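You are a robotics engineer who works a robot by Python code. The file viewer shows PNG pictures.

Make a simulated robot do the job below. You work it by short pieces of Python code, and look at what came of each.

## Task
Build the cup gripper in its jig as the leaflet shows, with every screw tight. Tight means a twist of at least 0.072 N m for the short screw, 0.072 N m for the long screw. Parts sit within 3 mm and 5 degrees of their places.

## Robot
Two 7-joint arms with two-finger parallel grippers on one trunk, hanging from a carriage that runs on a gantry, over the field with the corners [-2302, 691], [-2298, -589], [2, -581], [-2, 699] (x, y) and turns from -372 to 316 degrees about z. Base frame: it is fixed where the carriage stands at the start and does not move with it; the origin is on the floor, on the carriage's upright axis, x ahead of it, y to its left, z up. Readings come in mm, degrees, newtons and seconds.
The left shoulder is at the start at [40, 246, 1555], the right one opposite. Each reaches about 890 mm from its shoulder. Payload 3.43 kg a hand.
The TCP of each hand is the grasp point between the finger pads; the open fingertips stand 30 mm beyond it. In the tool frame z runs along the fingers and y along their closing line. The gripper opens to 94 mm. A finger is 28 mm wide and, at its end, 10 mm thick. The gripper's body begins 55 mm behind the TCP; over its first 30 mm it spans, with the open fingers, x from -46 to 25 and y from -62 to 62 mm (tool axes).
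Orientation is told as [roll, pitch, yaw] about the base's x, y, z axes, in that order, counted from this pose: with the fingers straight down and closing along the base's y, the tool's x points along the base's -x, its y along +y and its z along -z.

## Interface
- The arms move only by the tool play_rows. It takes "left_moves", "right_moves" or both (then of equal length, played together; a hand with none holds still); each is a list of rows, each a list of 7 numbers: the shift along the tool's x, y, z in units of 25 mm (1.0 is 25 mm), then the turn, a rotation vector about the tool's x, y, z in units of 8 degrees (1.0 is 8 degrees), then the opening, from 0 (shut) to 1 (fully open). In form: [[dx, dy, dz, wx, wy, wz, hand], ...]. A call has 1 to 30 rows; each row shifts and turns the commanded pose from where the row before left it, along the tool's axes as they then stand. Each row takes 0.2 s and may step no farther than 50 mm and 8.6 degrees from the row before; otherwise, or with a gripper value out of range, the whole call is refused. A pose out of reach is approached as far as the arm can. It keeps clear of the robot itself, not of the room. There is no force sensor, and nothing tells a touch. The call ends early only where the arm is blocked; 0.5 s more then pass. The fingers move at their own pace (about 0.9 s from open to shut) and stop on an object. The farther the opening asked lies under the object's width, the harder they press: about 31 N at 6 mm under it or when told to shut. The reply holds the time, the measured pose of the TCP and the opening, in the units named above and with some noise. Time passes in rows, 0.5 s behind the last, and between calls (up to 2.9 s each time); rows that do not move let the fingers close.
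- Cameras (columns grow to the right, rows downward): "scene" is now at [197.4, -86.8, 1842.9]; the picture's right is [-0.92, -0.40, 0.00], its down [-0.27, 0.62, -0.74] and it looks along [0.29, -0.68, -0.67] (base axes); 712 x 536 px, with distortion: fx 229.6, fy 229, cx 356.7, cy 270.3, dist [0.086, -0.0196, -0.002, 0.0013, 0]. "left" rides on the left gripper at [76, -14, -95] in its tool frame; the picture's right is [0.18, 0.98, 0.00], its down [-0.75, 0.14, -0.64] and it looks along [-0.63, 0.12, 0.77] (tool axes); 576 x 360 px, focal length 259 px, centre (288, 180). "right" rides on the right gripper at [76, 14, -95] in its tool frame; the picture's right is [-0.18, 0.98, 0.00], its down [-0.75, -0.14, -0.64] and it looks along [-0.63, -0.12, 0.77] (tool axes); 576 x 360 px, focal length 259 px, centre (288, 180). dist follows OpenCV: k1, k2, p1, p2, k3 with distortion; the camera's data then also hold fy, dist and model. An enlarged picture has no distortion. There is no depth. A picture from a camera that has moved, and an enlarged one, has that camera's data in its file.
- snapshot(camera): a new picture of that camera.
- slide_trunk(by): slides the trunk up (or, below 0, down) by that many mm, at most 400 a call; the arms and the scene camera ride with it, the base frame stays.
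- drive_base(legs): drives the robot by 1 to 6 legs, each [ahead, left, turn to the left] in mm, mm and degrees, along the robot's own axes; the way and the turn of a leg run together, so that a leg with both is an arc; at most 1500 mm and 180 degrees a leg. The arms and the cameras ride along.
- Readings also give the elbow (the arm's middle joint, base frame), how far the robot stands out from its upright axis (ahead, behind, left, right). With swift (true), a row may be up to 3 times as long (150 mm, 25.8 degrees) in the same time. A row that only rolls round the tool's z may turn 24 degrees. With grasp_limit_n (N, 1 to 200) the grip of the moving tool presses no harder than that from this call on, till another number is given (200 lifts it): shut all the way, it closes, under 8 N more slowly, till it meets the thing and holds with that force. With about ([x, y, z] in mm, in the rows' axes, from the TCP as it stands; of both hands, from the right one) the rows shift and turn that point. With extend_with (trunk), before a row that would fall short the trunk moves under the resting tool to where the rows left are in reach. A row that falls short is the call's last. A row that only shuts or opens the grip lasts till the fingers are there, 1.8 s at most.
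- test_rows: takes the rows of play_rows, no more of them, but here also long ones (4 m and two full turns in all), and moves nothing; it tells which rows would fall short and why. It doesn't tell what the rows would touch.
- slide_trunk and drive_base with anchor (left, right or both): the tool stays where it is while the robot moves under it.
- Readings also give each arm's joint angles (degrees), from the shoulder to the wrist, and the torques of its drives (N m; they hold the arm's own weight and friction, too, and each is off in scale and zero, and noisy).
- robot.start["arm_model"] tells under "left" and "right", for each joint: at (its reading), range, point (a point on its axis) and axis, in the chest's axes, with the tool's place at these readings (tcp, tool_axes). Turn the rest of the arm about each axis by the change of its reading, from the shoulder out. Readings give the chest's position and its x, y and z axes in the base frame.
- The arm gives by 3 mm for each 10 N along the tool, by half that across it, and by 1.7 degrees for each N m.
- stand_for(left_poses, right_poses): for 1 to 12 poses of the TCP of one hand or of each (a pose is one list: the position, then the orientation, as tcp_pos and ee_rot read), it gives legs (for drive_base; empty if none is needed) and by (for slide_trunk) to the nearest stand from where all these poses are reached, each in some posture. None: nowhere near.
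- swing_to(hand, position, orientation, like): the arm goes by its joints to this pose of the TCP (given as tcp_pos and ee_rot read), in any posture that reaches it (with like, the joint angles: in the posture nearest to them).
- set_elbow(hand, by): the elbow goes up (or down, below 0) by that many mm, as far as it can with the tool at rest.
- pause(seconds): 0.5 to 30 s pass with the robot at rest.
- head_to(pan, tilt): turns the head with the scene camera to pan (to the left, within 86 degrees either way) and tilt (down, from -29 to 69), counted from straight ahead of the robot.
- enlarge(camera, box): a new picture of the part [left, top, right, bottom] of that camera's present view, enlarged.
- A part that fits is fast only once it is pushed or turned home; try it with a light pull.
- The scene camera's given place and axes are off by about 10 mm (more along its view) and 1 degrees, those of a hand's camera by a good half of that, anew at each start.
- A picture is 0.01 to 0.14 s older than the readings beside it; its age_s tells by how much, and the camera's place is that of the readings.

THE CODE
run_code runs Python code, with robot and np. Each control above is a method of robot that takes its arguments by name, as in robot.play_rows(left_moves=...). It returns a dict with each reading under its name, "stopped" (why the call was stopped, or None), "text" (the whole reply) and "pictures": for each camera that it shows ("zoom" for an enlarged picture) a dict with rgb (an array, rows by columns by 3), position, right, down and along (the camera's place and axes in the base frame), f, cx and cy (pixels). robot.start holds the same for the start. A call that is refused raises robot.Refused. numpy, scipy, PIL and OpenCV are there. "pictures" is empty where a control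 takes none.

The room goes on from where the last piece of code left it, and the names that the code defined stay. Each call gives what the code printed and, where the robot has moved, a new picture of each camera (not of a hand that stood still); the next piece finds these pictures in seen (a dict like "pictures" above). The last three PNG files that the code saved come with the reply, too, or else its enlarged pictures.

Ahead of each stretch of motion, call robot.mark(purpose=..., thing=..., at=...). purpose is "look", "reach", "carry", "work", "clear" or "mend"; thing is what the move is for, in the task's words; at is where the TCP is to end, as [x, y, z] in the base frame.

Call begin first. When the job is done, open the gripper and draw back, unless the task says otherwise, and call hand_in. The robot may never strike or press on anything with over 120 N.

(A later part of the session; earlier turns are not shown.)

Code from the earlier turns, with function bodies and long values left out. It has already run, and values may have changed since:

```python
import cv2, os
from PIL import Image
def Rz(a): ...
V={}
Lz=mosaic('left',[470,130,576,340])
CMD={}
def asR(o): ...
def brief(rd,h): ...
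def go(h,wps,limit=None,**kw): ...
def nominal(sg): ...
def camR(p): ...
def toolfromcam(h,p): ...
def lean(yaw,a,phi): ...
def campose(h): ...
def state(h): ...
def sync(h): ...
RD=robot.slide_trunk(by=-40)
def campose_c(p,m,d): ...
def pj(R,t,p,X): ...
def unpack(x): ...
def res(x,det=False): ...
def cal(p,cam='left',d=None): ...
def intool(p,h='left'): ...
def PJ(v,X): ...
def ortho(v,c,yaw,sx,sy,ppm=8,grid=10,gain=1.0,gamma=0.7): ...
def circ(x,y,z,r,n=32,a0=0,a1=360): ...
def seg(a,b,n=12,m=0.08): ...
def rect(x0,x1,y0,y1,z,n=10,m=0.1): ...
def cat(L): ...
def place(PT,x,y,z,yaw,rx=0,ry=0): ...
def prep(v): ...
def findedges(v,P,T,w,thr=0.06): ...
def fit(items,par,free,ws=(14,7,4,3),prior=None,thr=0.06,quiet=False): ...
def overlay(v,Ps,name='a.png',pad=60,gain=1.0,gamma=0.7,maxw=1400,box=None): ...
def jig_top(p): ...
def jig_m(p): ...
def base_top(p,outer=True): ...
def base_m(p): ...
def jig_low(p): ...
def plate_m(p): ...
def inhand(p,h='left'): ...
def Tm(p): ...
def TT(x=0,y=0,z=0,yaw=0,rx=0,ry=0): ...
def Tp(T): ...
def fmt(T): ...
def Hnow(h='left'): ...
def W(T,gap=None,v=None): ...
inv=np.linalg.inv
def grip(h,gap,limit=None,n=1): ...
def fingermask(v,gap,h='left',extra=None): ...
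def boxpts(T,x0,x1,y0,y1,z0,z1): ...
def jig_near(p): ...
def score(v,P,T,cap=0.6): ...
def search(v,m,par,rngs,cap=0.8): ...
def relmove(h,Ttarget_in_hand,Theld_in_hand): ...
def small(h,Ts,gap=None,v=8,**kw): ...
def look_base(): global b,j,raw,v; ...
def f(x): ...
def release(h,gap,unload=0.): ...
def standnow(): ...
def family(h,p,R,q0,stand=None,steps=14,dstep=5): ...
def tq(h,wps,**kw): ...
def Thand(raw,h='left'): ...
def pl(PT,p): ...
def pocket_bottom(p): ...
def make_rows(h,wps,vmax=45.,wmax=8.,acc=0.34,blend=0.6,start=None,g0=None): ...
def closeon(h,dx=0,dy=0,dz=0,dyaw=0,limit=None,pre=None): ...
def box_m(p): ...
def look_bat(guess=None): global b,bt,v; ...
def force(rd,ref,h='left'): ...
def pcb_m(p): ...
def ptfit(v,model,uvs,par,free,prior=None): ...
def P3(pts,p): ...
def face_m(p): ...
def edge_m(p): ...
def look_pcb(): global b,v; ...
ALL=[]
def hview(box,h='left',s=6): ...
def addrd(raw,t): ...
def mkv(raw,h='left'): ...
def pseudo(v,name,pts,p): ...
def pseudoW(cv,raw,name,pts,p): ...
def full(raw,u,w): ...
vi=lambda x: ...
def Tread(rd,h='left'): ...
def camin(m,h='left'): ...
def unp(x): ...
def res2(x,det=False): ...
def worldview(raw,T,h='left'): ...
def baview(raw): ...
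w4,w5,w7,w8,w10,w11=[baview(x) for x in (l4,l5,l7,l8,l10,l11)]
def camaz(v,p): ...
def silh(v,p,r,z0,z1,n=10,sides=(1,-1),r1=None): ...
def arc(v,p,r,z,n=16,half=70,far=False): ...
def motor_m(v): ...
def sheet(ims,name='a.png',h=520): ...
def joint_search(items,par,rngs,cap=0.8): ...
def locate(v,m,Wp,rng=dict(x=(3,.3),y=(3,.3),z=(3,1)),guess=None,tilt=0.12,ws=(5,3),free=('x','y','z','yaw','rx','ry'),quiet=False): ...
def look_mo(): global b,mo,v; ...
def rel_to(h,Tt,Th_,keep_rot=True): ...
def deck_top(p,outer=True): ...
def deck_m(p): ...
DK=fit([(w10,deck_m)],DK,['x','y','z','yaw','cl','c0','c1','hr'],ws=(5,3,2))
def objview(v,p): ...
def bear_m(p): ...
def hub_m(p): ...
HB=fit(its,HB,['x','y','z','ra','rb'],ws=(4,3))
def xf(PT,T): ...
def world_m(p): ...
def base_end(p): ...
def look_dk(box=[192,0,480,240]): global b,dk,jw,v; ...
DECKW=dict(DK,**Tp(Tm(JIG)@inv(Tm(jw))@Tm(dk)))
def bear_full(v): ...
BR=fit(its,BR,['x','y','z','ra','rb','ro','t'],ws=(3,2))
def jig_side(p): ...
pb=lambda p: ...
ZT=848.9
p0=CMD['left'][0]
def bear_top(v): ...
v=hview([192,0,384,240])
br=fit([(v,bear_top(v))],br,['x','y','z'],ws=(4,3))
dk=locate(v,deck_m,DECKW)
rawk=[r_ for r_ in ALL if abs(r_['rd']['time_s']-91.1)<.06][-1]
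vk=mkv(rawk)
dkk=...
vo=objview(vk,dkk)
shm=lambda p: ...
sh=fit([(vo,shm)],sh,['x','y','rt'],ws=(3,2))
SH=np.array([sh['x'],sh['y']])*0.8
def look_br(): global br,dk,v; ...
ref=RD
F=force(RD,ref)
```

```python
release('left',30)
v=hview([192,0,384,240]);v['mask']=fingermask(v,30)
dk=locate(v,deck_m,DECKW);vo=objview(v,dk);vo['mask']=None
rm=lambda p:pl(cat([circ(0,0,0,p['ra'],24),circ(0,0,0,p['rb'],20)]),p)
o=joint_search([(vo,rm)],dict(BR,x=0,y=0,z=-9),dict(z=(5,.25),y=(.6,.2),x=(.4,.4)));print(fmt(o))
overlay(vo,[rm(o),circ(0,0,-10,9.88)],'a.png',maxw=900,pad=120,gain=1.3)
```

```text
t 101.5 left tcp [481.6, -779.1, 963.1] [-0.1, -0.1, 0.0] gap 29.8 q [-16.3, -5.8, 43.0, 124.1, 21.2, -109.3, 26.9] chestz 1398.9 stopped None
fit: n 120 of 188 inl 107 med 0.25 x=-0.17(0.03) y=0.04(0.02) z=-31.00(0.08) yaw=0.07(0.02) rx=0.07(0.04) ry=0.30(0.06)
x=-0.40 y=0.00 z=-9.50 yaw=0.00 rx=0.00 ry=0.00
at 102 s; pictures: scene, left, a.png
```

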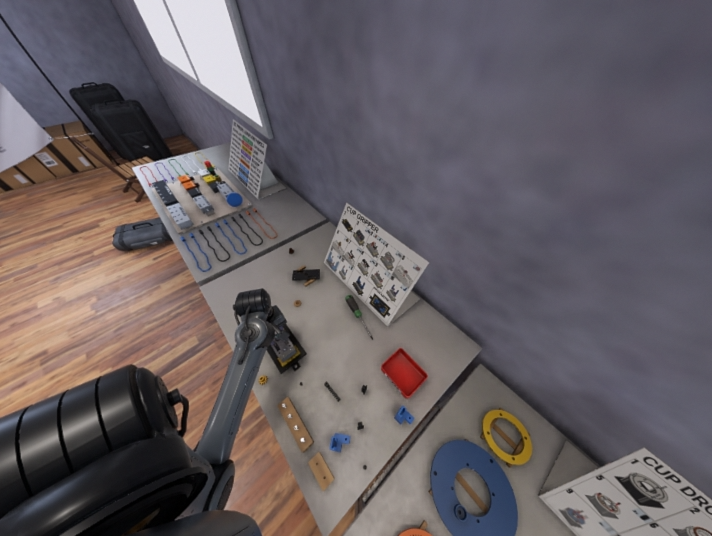

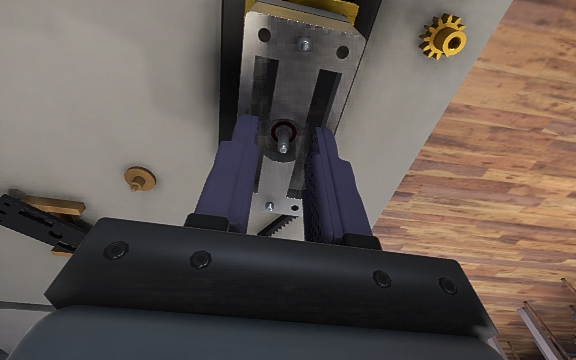

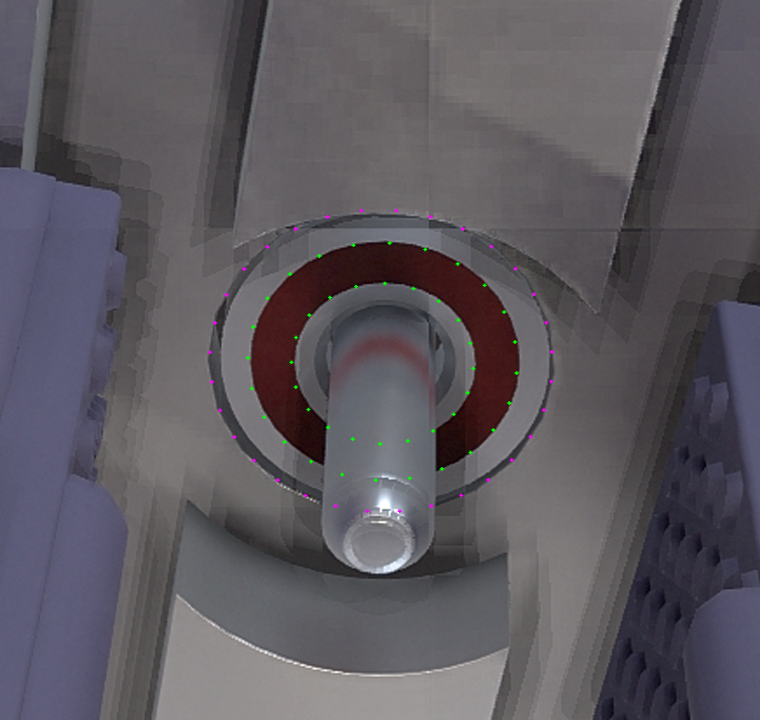

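```python
w13=worldview(V['l13'],Tm(DK)@inv(Tm(fit([(lambda vv:(vv.update(mask=fingermask(vv,74)) or vv,deck_m))(mkv(V['l13']))],dict(DK,x=2.78,y=-.18,z=-55.1,yaw=-.07,rx=0,ry=-.2),['x','y','z','yaw','rx','ry'],ws=(3,),quiet=True))))
Image.fromarray(np.vstack([ortho(w5,[648,-757,858],146,45,16,ppm=15,gain=2.2,gamma=.7),ortho(w5,[648,-757,878.6],146,45,16,ppm=15,gain=2.2)])).save('a.png')
# leaflet, top view
im=np.rot90(Lz['rgb'],2).copy()
src=np.float32([[214,932],[479,977],[512,1147],[257,1101]]);S=7
Hh=cv2.getPerspectiveTransform(src,np.float32([[20*S,10*S],[180*S,10*S],[180*S,110*S],[20*S,110*S]]))
o=cv2.warpPerspective(im,Hh,(200*S,120*S),flags=cv2.INTER_CUBIC);o=np.clip(255*(o/255.*1.5)**.8,0,255).astype(np.uint8)
for a in range(0,201,10):
    for c in range(0,121,10): cv2.drawMarker(o,(a*S,c*S),(0,255,0) if (a,c)!=(100,60) else (255,0,0),cv2.MARKER_CROSS,7,1)
Image.fromarray(o).save('b.png')
Image.fromarray(np.hstack([ortho(w_,[HB['x'],HB['y'],858],0,20,20,ppm=15,gamma=.8) for w_ in (w4,w5)])).save('c.png')
```

```text
at 102 s; pictures: a.png, b.png, c.png
```

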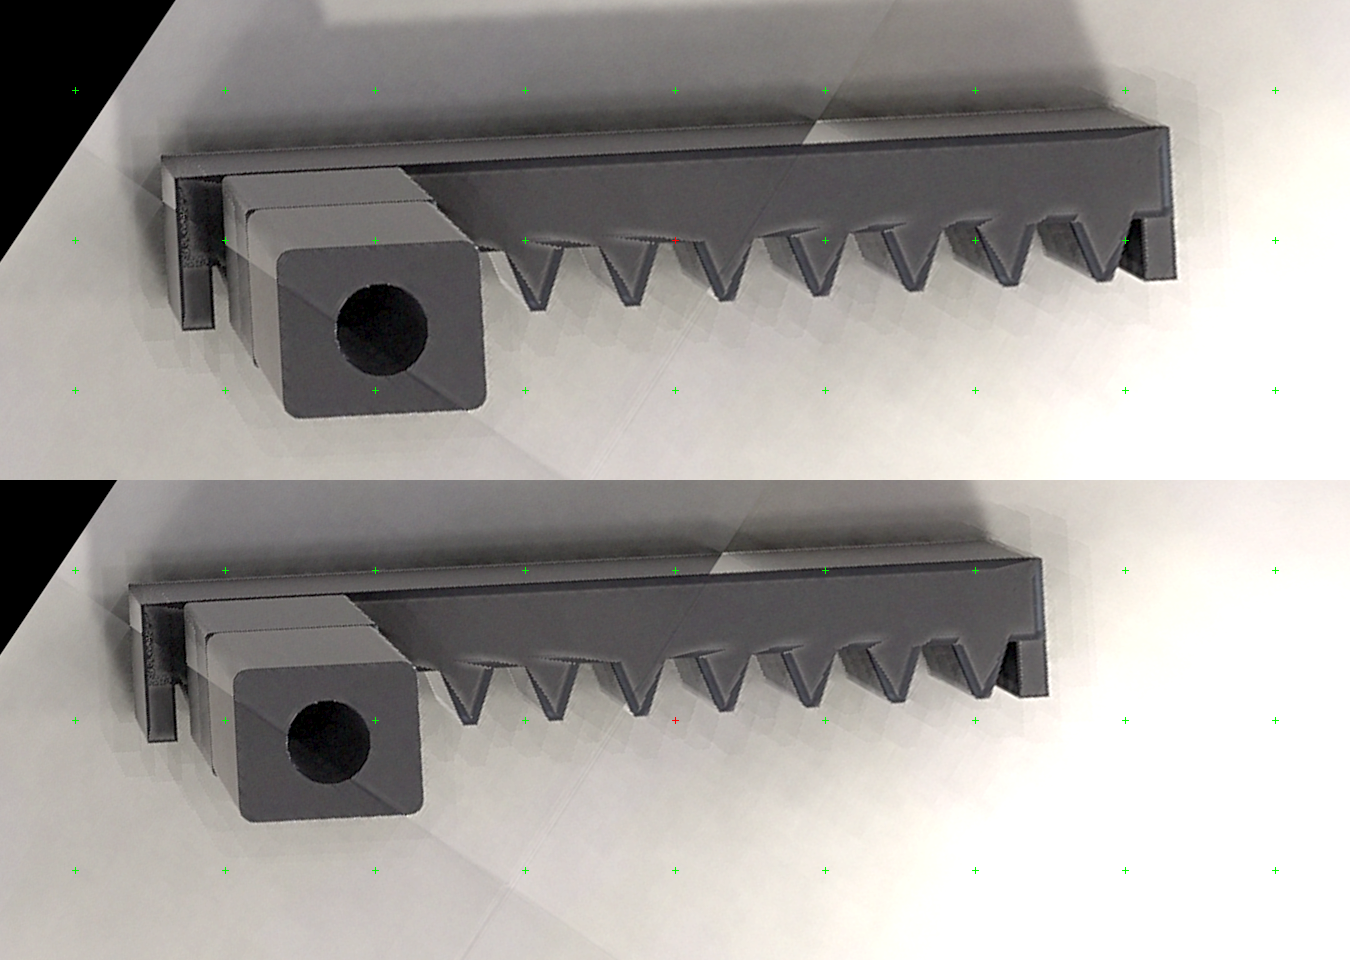

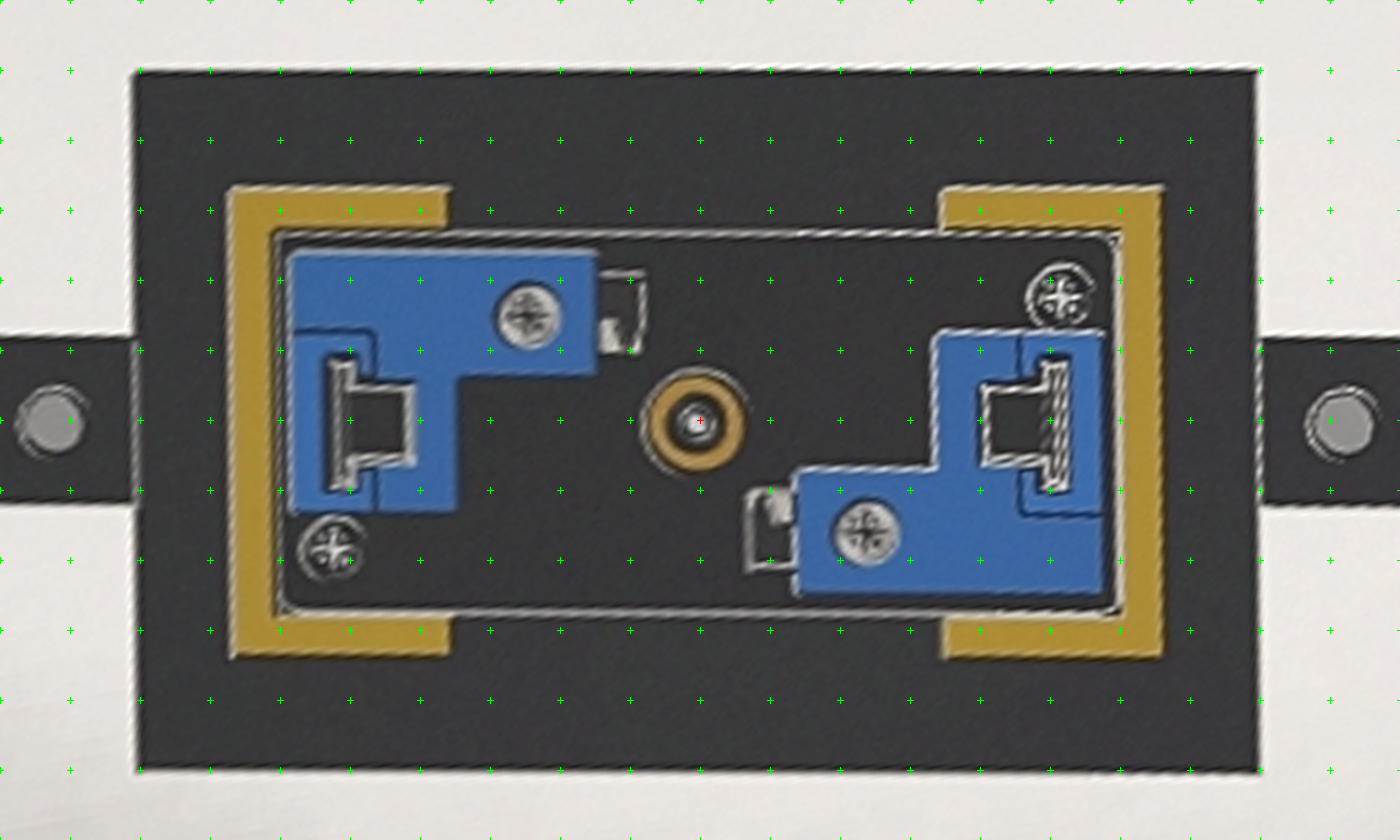

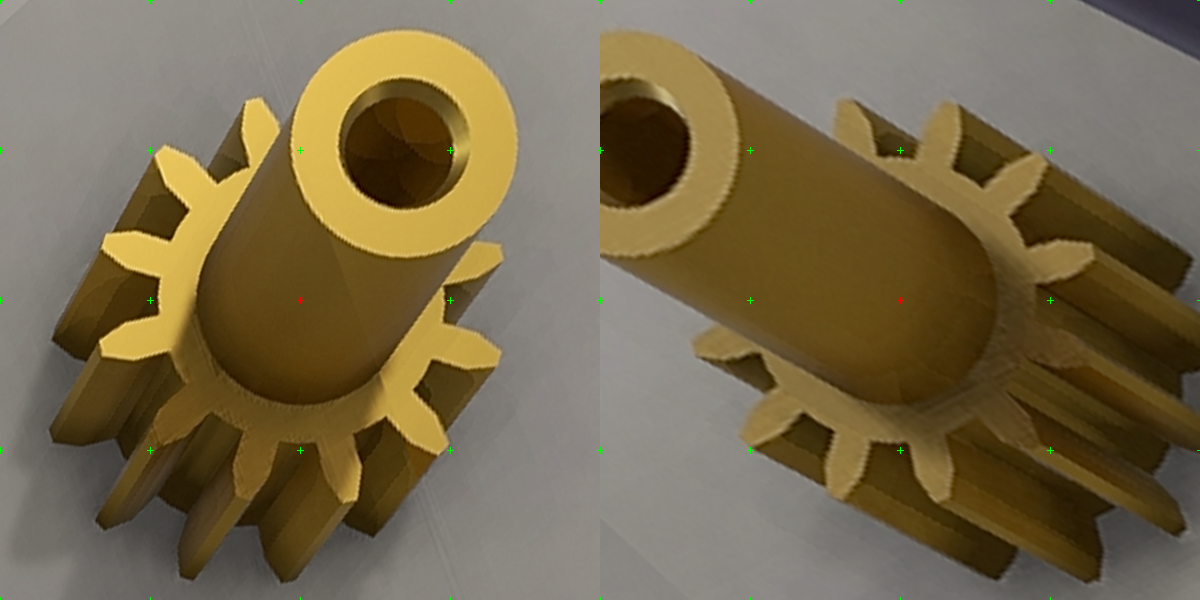

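```python
def rack_m(p,parts='ptb'):  # origin: under the post's hole at the foot; bar along +x, teeth toward -y
    L=[]
    if 'p' in parts: L+=[circ(0,0,p['hp'],p['hr'],16),rect(-p['pa'],p['pa'],-p['pb'],p['pb'],p['hp'],6,.15)]
    if 'b' in parts: L+=[seg((9,p['w'],p['hb']),(p['x1'],p['w'],p['hb']),16,.03),seg((p['x1'],-p['w'],p['hb']),(p['x1'],p['w'],p['hb']),6,.12)]
    if 't' in parts:
        for k in range(7):
            t=p['t0']+6.2832*k
            L+=[seg((t-.38,-p['w'],p['hb']),(t-1.95,-p['w']+4.3,p['hb']),3,.2),seg((t+.38,-p['w'],p['hb']),(t+1.95,-p['w']+4.3,p['hb']),3,.2)]
    return pl(cat(L),p)
RA=dict(x=668.2,y=-769.2,z=ZT,yaw=148.9,rx=0,ry=0,hp=32,hr=2.7,pa=6,pb=5,w=5,hb=9.3,x1=56.8,t0=14.6)
its=[(w5,lambda p:rack_m(p,'p')),(w10,lambda p:rack_m(p,'p'))];w10['mask']=None
RA=joint_search(its,RA,dict(x=(1.5,.3),y=(1.5,.3),hp=(4,.5)))
RA=fit(its,RA,['x','y','hp','hr','pa','pb'],ws=(4,3,2))
its=[(w5,rack_m),(w10,lambda p:rack_m(p,'p'))]
RA=joint_search([(w5,lambda p:rack_m(p,'tb'))],RA,dict(t0=(1.5,.15),hb=(1.5,.3),x1=(1.5,.3)))
RA=fit(its,RA,['x','y','yaw','hp','hb','x1','t0','w'],ws=(3,2))
def gear_m(p,teeth=True):  # origin: top of the hub
    L=[circ(0,0,0,p['ra'],24),circ(0,0,0,p['rb'],16)]
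    if teeth:
        for k in range(12):
            Rr=Rz(30*k)
            for s in (1,-1): L+=[seg(Rr@[9.8,s*1.05,-p['ht']],Rr@[12,s*1.2,-p['ht']],2,.25),seg(Rr@[12,s*1.2,-p['ht']],Rr@[p['rt'],s*.55,-p['ht']],2,.25)]
            L+=[seg(Rr@[p['rt'],-.5,-p['ht']],Rr@[p['rt'],.5,-p['ht']],1,.5)]
    return pl(cat(L),p)
its=[(w_,gear_m) for w_ in (w4,w5,w7,w8)]
PN=joint_search(its,dict(HB,yaw=13.7,ht=14.7,rt=13.85,rx=0,ry=0),dict(yaw=(1.5,.5),ht=(1,.25)))
PN=fit(its,PN,['yaw','ht','rt'],ws=(3,2))
sheet([overlay(w5,rack_m(RA),None,maxw=900,gain=2),overlay(w10,rack_m(RA,'p'),None,maxw=600,gain=2),overlay(w8,gear_m(PN),None,maxw=700)],h=640)
sync('left');p0=CMD['left'][0]
w=[(p0+[0,0,18],0,30,15),([440,-712,968],lean(10,4,-30),30),([423,-678,915],13.7,30,25)]
tq('left',w);tq('left',w+[([424.6,-678,893],13.7)]);
```

```text
fit: n 70 of 80 inl 69 med 0.16 x=668.02(0.03) y=-769.17(0.08) hp=31.27(0.23) hr=2.76(0.02) pa=6.13(0.03) pb=5.09(0.02)
fit: n 122 of 144 inl 121 med 0.17 x=668.01(0.03) y=-769.21(0.07) yaw=149.02(0.12) hp=31.39(0.23) hb=8.88(0.40) x1=56.83(0.16) t0=14.14(0.12) w=5.04(0.04)
fit: n 331 of 592 inl 291 med 0.57 yaw=13.50(0.07) ht=14.68(0.03) rt=13.78(0.03)
8 every row is in reach
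9 every row is in reach
at 102 s; pictures: scene, a.png
```

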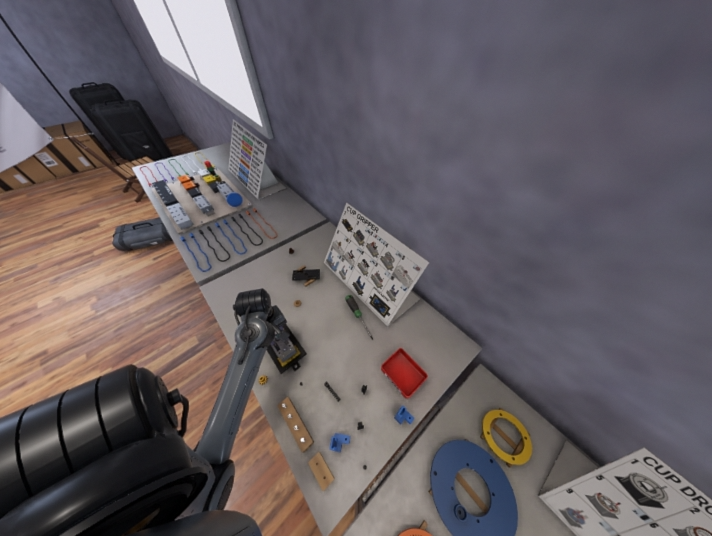

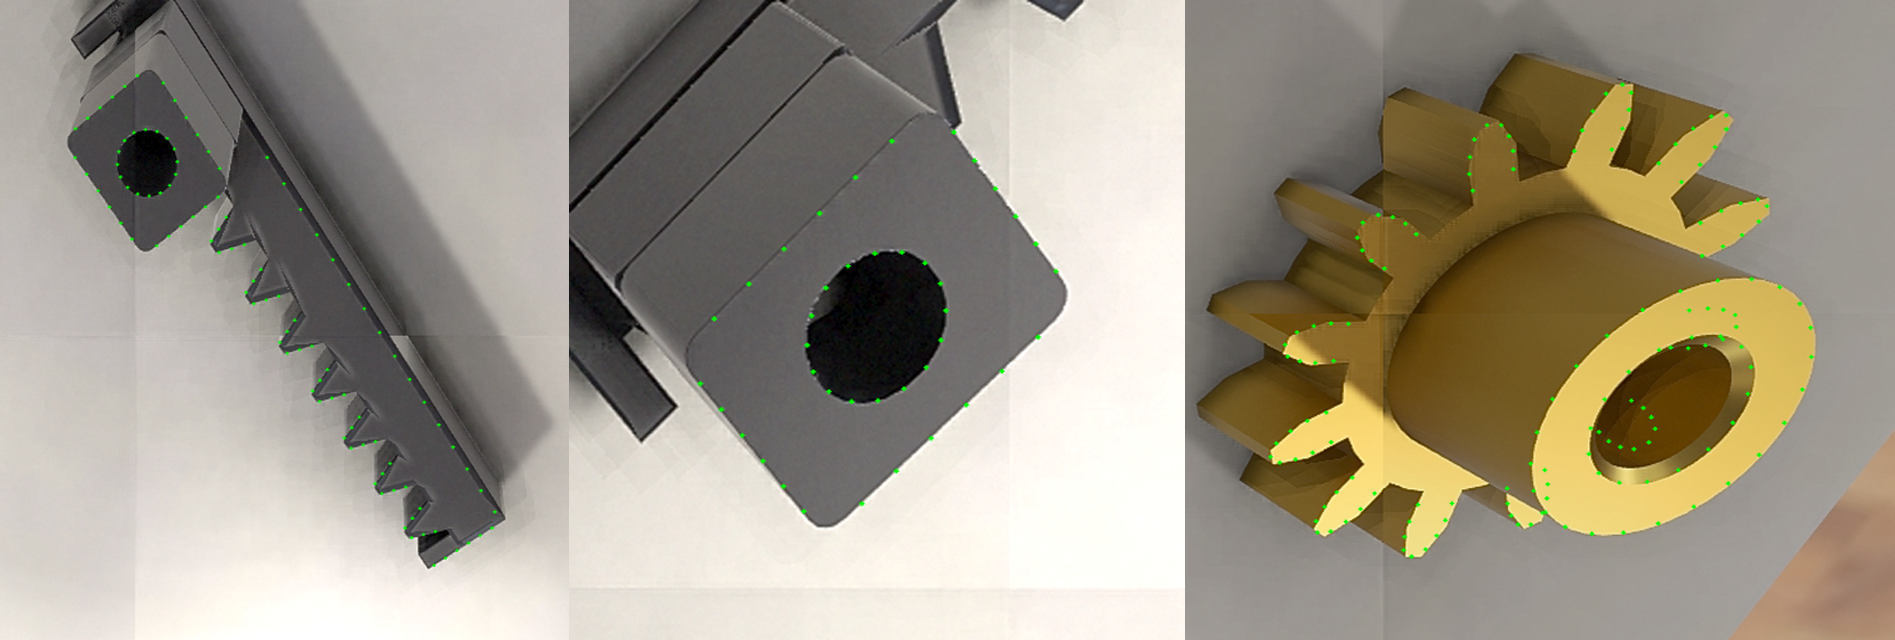

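```python
robot.mark(purpose='reach',thing='pinion',at=[425,-678,893])
go('left',[(p0+[0,0,18],0,30,15),([440,-712,968],lean(9,4,-30),30),([424,-678,915],11.5,30,25)])
v=hview([192,60,384,180]);v['mask']=fingermask(v,30)
pn=locate(v,gear_m,PN,free=('x','y','z','yaw'));print(fmt(v['Th']@Tm(pn)))
sync('left')
small('left',Hnow()@TT(pn['x'],pn['y'],pn['z']+20,0,pn['rx'],pn['ry']),gap=26,v=8)
v=hview([192,60,384,180]);v['mask']=fingermask(v,26)
pn=locate(v,gear_m,PN,free=('x','y','z','yaw'))
overlay(v,gear_m(pn),'a.png',maxw=800,pad=100)
```

```text
t 104.3 left tcp [421.2, -676.6, 912.0] [-0.1, 0.0, 12.0] gap 29.8 q [-33.3, -11.3, 30.9, 127.7, 67.3, -98.9, 2.8] chestz 1398.7 stopped None
fit: n 106 of 148 inl 98 med 0.26 x=1.51(0.16) y=-1.49(0.03) z=-39.98(0.29) yaw=1.71(0.11)
x=425.57 y=-679.54 z=872.66 yaw=13.51 rx=0.00 ry=0.00
t 105.4 left tcp [424.8, -677.8, 892.9] [-0.2, 0.0, 11.9] gap 25.6 q [-29.8, -12.2, 32.5, 123.5, 73.4, -96.8, -5.6] chestz 1398.7 stopped None
fit: n 107 of 148 inl 95 med 0.40 x=-0.58(0.13) y=0.01(0.03) z=-20.88(0.22) yaw=1.68(0.11)
at 105 s; pictures: scene, left, a.png
```

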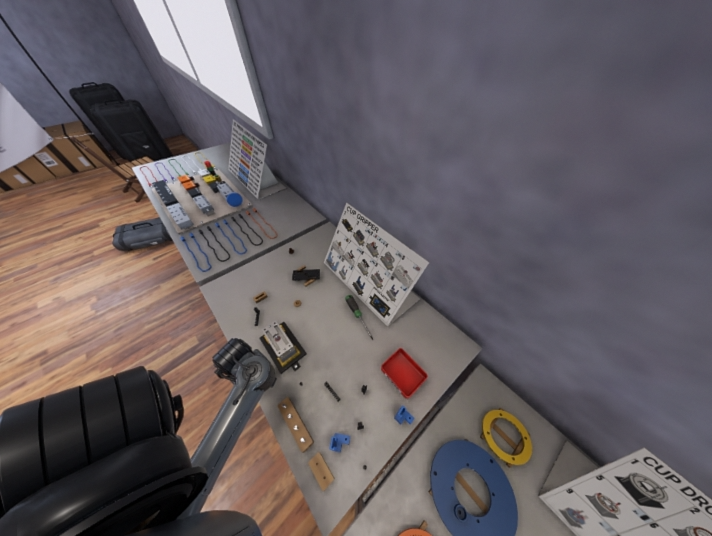

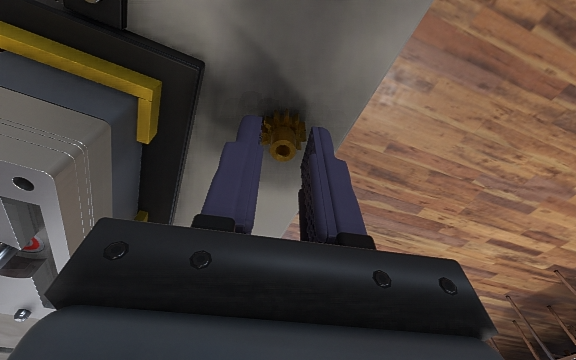

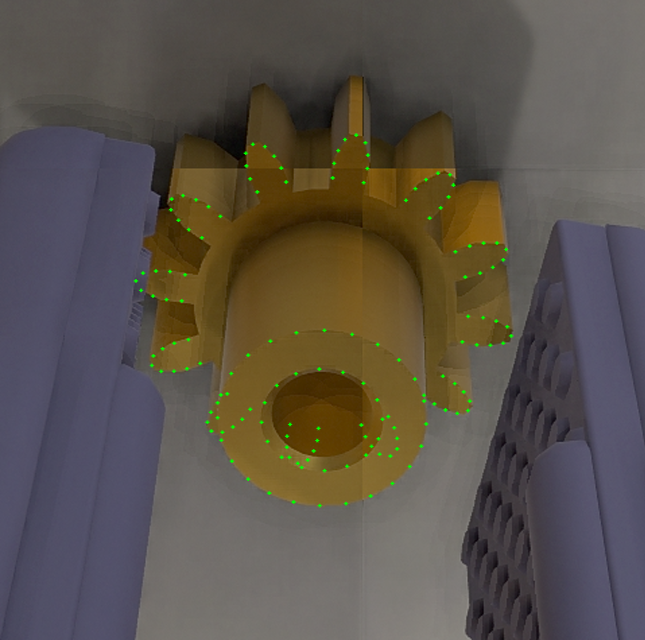

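```python
grip('left',0)
robot.mark(purpose='carry',thing='pinion onto the motor shaft',at=[483,-779,966])
RD=robot.slide_trunk(by=35);brief(RD,'left')
sync('left');p0=CMD['left'][0]
w=[([438,-700,975],lean(9,3,-30),None,30),([465,-745,998],lean(3,2,-30),None,30),([483.5,-779.5,995],0,None,25)]
go('left',w)
def look_pn():
    global v,pn,dk
    v=hview([192,0,384,240]);v['mask']=fingermask(v,13.5)
    pn=joint_search([(v,gear_m)],pn,dict(x=(.6,.2),y=(.6,.2),yaw=(3,1)))
    pn=fit([(v,gear_m)],pn,['x','y','z','yaw'],ws=(4,3))
    v['mask']=fingermask(v,13.5,extra=[P3(np.vstack([circ(0,0,z,14.3)[0] for z in (-24,-14)]+[circ(0,0,0,7.4)[0]]),pn)])
    dk=locate(v,deck_m,DECKW);print('pinion in deck',fmt(inv(Tm(dk))@Tm(pn)))
    overlay(v,[deck_m(dk),gear_m(pn)],'a.png',maxw=1300)
pn.update(rx=0,ry=0);look_pn()
```

```text
t 106.2 left tcp [425.0, -678.0, 893.0] [-0.1, 0.0, 12.0] gap 12.4 q [-29.8, -12.1, 32.4, 123.5, 73.4, -96.8, -5.4] chestz 1398.7 stopped None
t 107.3 left tcp [423.8, -678.9, 928.2] [-0.1, 0.0, 12.0] gap 12.3 q [-30.1, -11.5, 31.6, 123.4, 75.0, -97.0, -6.0] chestz 1433.5 stopped None
t 109.5 left tcp [482.8, -777.2, 995.9] [0.0, 0.0, 0.0] gap 12.3 q [-25.0, 9.8, 27.4, 122.0, 56.9, -113.4, 13.1] chestz 1434.1 stopped None
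fit: n 43 of 148 inl 25 med 1.03 x=-1.11(0.33) y=-0.69(0.06) z=-20.17(0.53) yaw=3.48(0.18)
fit: n 99 of 188 inl 94 med 0.25 x=-0.03(0.03) y=-1.91(0.03) z=-65.45(0.12) yaw=0.11(0.04) rx=0.02(0.04) ry=0.20(0.10)
pinion in deck x=-1.24 y=1.24 z=45.28 yaw=3.36 rx=-0.04 ry=-0.20
at 109 s; pictures: scene, right, left, a.png
```

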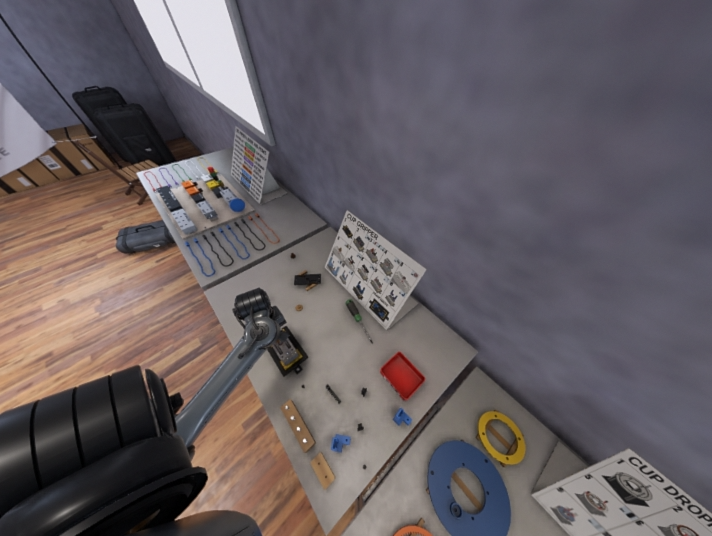

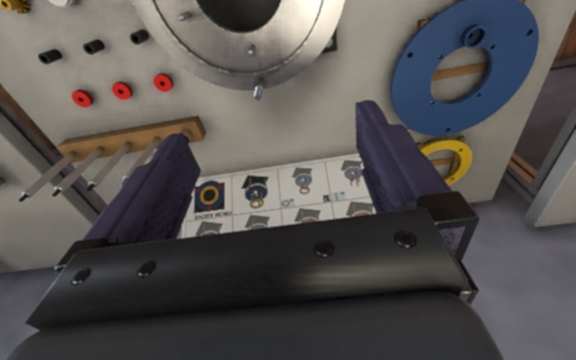

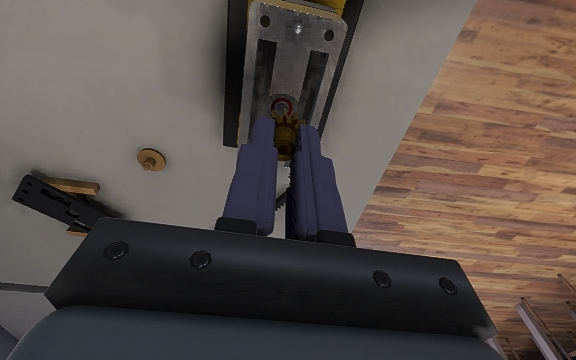

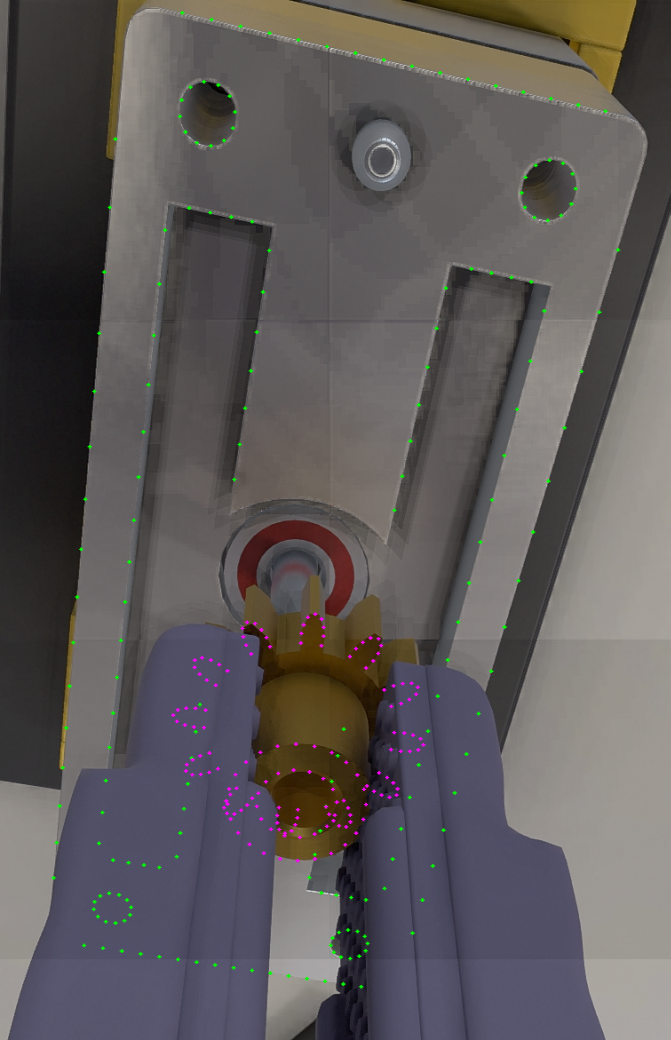

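```python
def gear_front(p):
    L=[circ(0,0,0,p['ra'],12,-35,35),circ(0,0,0,p['ra'],12,130,230),circ(0,0,0,p['rb'],16)]
    for k in (5,6,7):
        Rr=Rz(30*k)
        for s in (1,-1): L+=[seg(Rr@[9.8,s*1.05,-p['ht']],Rr@[12,s*1.2,-p['ht']],3,.2),seg(Rr@[12,s*1.2,-p['ht']],Rr@[p['rt'],s*.55,-p['ht']],3,.2)]
    return pl(cat(L),p)
v['mask']=None
pn=joint_search([(v,gear_front)],dict(pn,x=-.58,y=0,z=-20.88,yaw=1.7),dict(x=(.6,.15),y=(.6,.15),yaw=(3,.75)))
pn=fit([(v,gear_front)],pn,['x','y','yaw'],ws=(3,2))
overlay(v,gear_front(pn),'b.png',maxw=700,gain=1.5)
def look_pn():
    global v,dk
    v=hview([192,0,384,240])
    v['mask']=fingermask(v,13.5,extra=[P3(np.vstack([circ(0,0,z,14.3)[0] for z in (-24,-14)]+[circ(0,0,0,7.4)[0]]),pn)])
    dk=locate(v,deck_m,DECKW);print('pinion in deck',fmt(inv(Tm(dk))@Tm(pn)))
    overlay(v,[gear_front(pn)],'a.png',maxw=900,pad=150,gain=1.4)
print('pinion in deck',fmt(inv(Tm(dk))@Tm(pn)))
small('left',rel_to('left',Tm(dk)@TT(-0.4,0.1,8.85+24.1+1.5),Tm(pn)),v=5)
look_pn()
```

```text
fit: n 50 of 76 inl 48 med 0.40 x=-0.81(0.03) y=0.01(0.06) yaw=6.55(0.32)
pinion in deck x=-0.94 y=1.94 z=44.57 yaw=6.44 rx=-0.05 ry=-0.20
t 110.5 left tcp [482.7, -781.1, 985.8] [0.0, 0.0, 0.0] gap 12.3 q [-23.8, 8.8, 27.3, 120.1, 57.2, -111.7, 11.9] chestz 1434.1 stopped None
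fit: n 88 of 188 inl 81 med 0.23 x=-0.23(0.02) y=1.65(0.03) z=-54.42(0.12) yaw=0.09(0.04) rx=-0.04(0.04) ry=-0.03(0.04)
pinion in deck x=-0.57 y=-1.66 z=33.54 yaw=6.46 rx=0.04 ry=0.03
at 111 s; pictures: scene, left, b.png, a.png
```

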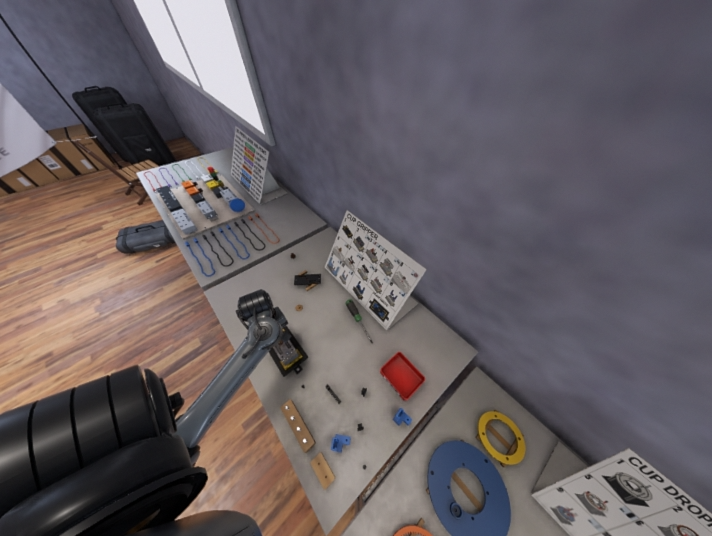

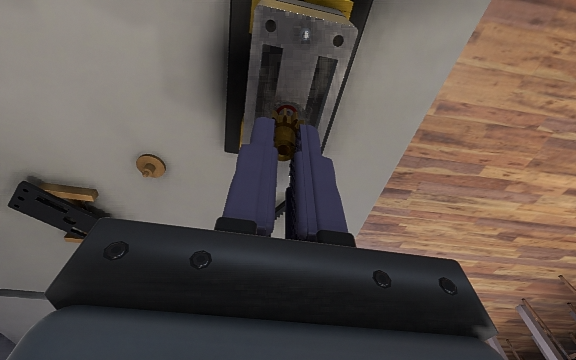

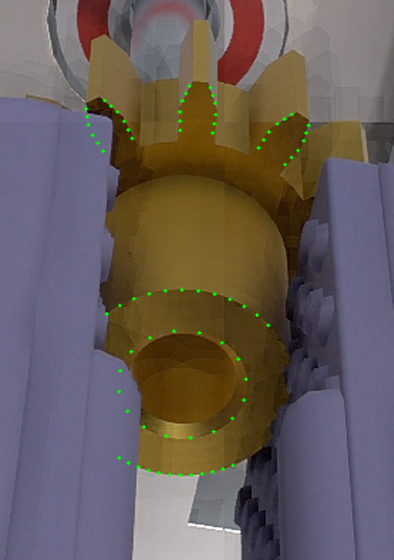

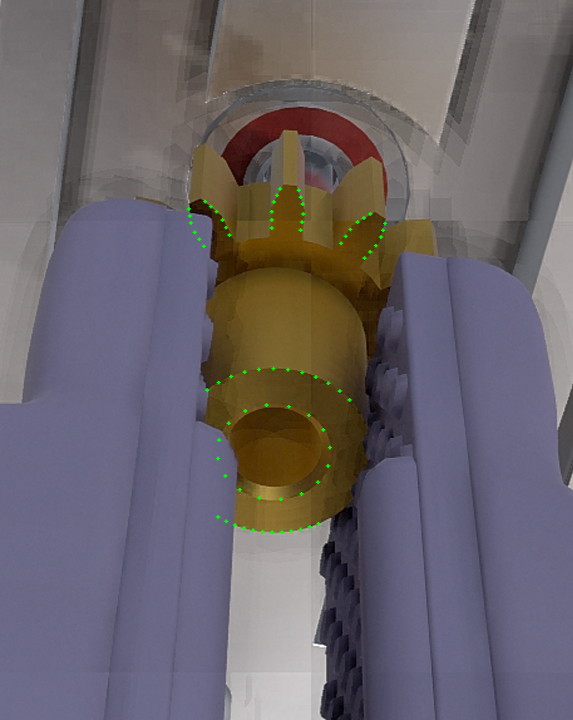

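```python
ref=RD
H=Hnow()@TT(0.1,1.1,0.2,-4.3)
small('left',[H,H@TT(z=-6)],v=2.5);print('F',force(RD,ref))
look_pn()
```

```text
t 112.5 left tcp [482.6, -779.3, 978.3] [0.2, 0.2, -4.2] gap 12.3 q [-16.4, -6.1, 42.2, 121.5, 23.7, -106.8, 20.7] chestz 1433.6 stopped None
F [2.7  3.36 1.06]
fit: n 89 of 188 inl 87 med 0.23 x=-0.11(0.02) y=0.04(0.03) z=-48.08(0.11) yaw=4.15(0.04) rx=-0.04(0.04) ry=-0.12(0.05)
pinion in deck x=-0.65 y=-0.00 z=27.21 yaw=2.39 rx=0.05 ry=0.12
at 112 s; pictures: scene, left, a.png
```

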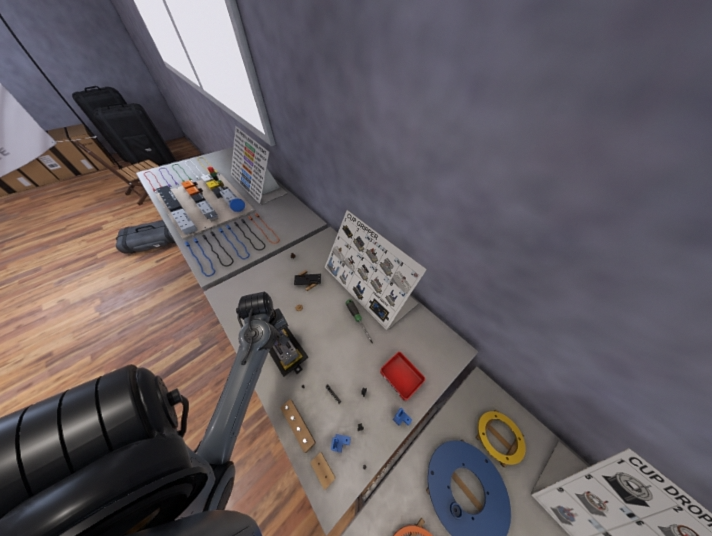

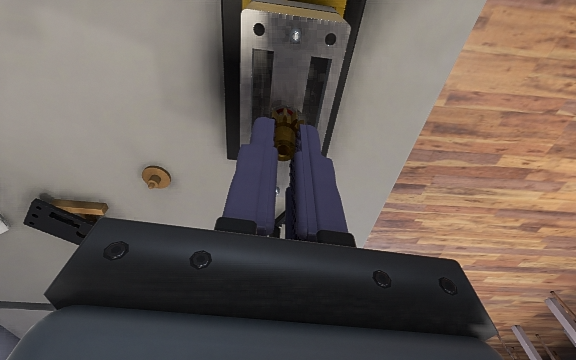

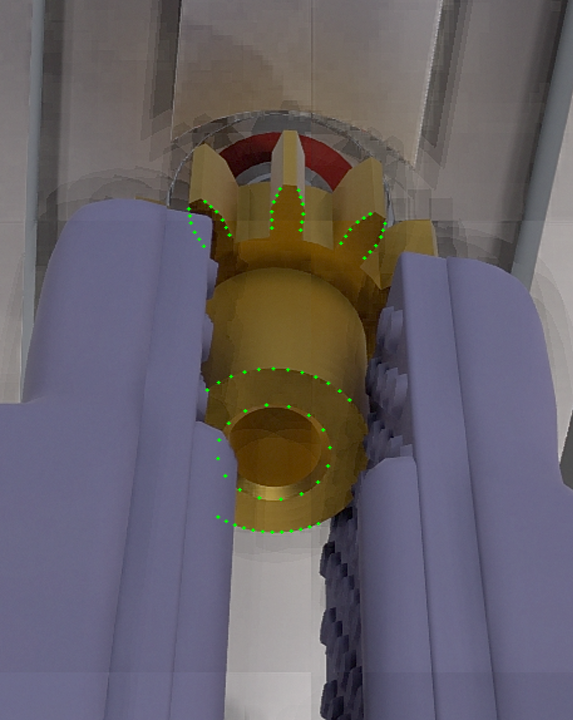

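```python
ref=RD
H=Hnow()@TT(0.35,0,-1.5)
small('left',[H,H@TT(z=-13.2)],v=3);print('F',force(RD,ref))
look_pn()
```

```text
t 113.8 left tcp [483.5, -778.3, 963.9] [0.1, 0.2, -4.2] gap 12.3 q [-15.9, -7.1, 42.7, 119.5, 23.9, -104.4, 19.5] chestz 1433.7 stopped None
F [-0.45 -1.35  0.04]
fit: n 91 of 188 inl 80 med 0.35 x=-0.68(0.02) y=-0.50(0.03) z=-33.70(0.10) yaw=4.15(0.04) rx=-0.07(0.04) ry=-0.23(0.05)
pinion in deck x=-0.05 y=0.50 z=12.82 yaw=2.39 rx=0.08 ry=0.22
at 114 s; pictures: scene, left, a.png
```

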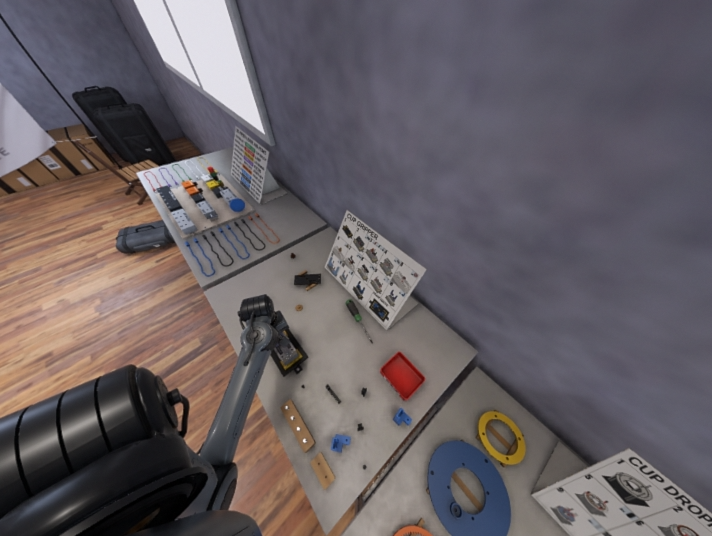

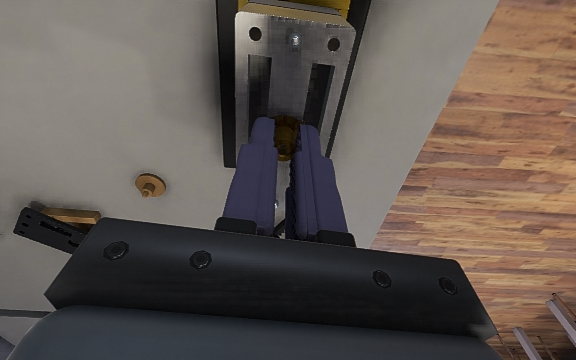

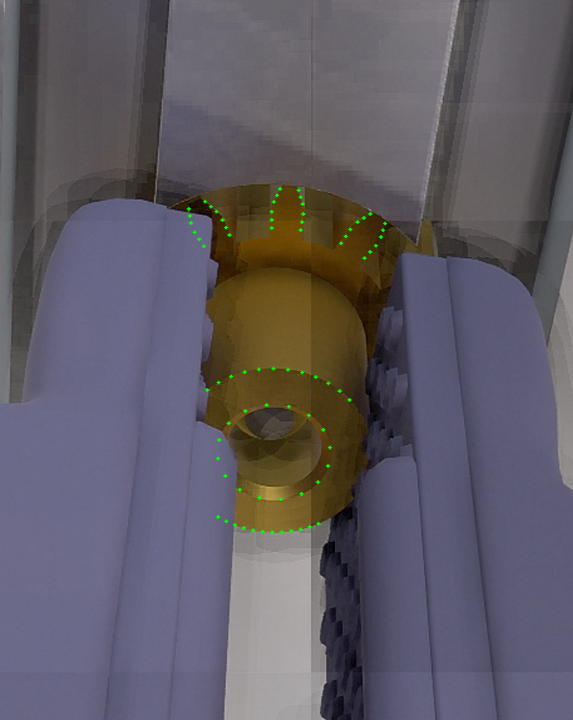

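```python
robot.mark(purpose='work',thing='pinion pressed home',at=[483,-779,962])
small('left',Hnow()@TT(-0.1,-0.2,-2.8),v=2);print('F',force(RD,ref))
look_pn()
```

```text
t 114.6 left tcp [483.6, -778.5, 963.8] [0.2, 0.2, -4.2] gap 12.3 q [-15.9, -6.9, 42.5, 119.4, 23.9, -104.5, 19.8] chestz 1433.7 stopped None
F [-1.44  1.15  8.03]
fit: n 87 of 188 inl 81 med 0.32 x=-0.75(0.02) y=-0.42(0.03) z=-33.79(0.08) yaw=4.13(0.05) rx=-0.13(0.04) ry=-0.08(0.09)
pinion in deck x=-0.01 y=0.39 z=12.91 yaw=2.42 rx=0.13 ry=0.07
at 115 s; pictures: scene, a.png
```

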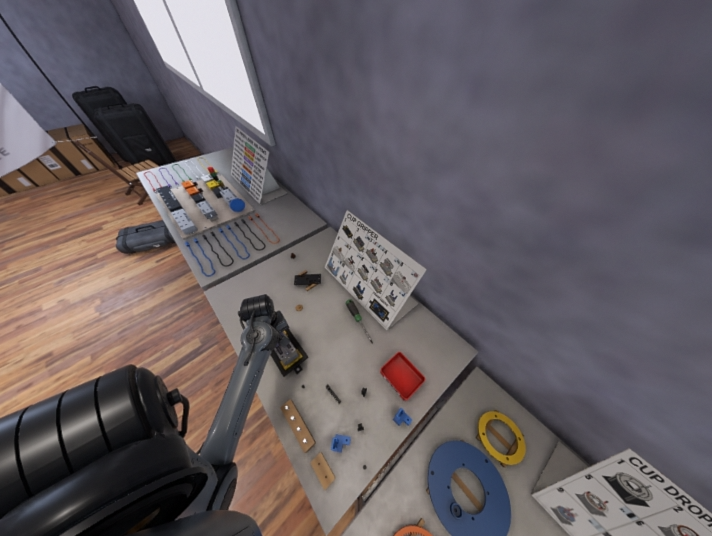

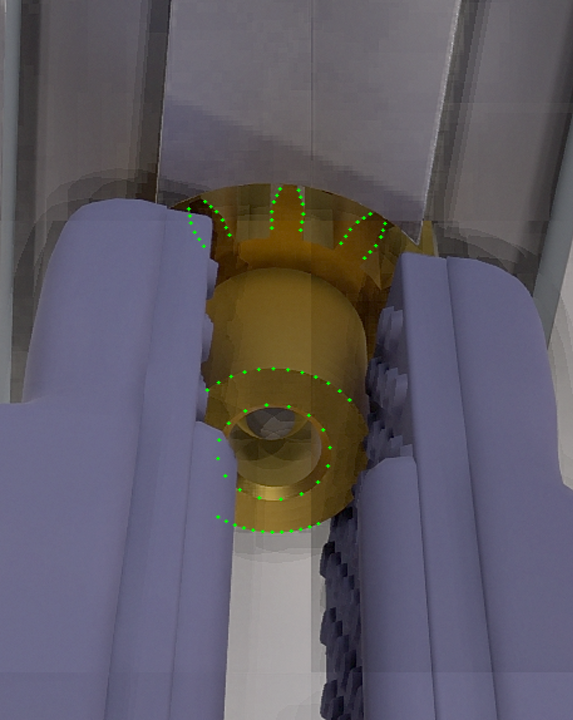

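```python
ZT=850.0;RA.update(z=ZT,hp=30.3,hb=7.8)
robot.mark(purpose='clear',thing='pinion',at=[483,-779,980])
release('left',26,unload=2.4)
v=hview([192,0,384,240]);v['mask']=fingermask(v,26);dk=locate(v,deck_m,DECKW)
pz=joint_search([(v,gear_front)],pn,dict(x=(.9,.15),y=(.9,.15),yaw=(4,1)));pz=fit([(v,gear_front)],pz,['x','y','yaw'],ws=(3,2));print('pinion in deck',fmt(inv(Tm(dk))@Tm(pz)))
overlay(v,[gear_m(pz)],'b.png',maxw=700,pad=60,gain=1.5)
sync('left');p0=CMD['left'][0]
robot.mark(purpose='reach',thing='first rack',at=[668,-769,901])
go('left',[(p0+[0,0,22],-3,26,12),([580,-775,980],65),([660,-770,945],140),([669,-770,925],149,None,20)])
v=hview([192,0,384,240]);v['mask']=fingermask(v,26)
ra=locate(v,rack_m,RA,free=('x','y','z','yaw'));print(fmt(v['Th']@Tm(ra)))
overlay(v,rack_m(ra),'a.png',maxw=900,pad=100,gain=2)
```

```text
t 115.3 left tcp [483.6, -778.5, 963.7] [0.1, 0.3, -4.4] gap 26.3 q [-15.9, -6.9, 42.7, 119.4, 23.7, -104.6, 19.4] chestz 1433.9 stopped None
fit: n 111 of 188 inl 106 med 0.20 x=-0.75(0.02) y=-0.37(0.02) z=-33.64(0.08) yaw=4.50(0.03) rx=-0.20(0.04) ry=-0.08(0.06)
fit: n 55 of 76 inl 53 med 0.27 x=-0.63(0.03) y=-0.03(0.05) yaw=6.50(0.26)
pinion in deck x=0.16 y=0.29 z=12.76 yaw=2.00 rx=0.20 ry=0.08
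t 120.4 left tcp [669.6, -770.4, 922.8] [-0.1, -0.1, 149.0] gap 26.3 q [4.1, 17.6, 53.0, 76.0, 68.3, -97.5, 115.9] chestz 1434.0 stopped None
fit: n 75 of 104 inl 52 med 0.62 x=7.01(0.27) y=3.35(0.06) z=-77.24(0.40) yaw=-0.28(0.10)
x=663.95 y=-769.06 z=846.35 yaw=148.57 rx=0.00 ry=-0.00
at 120 s; pictures: scene, left, b.png, a.png
```

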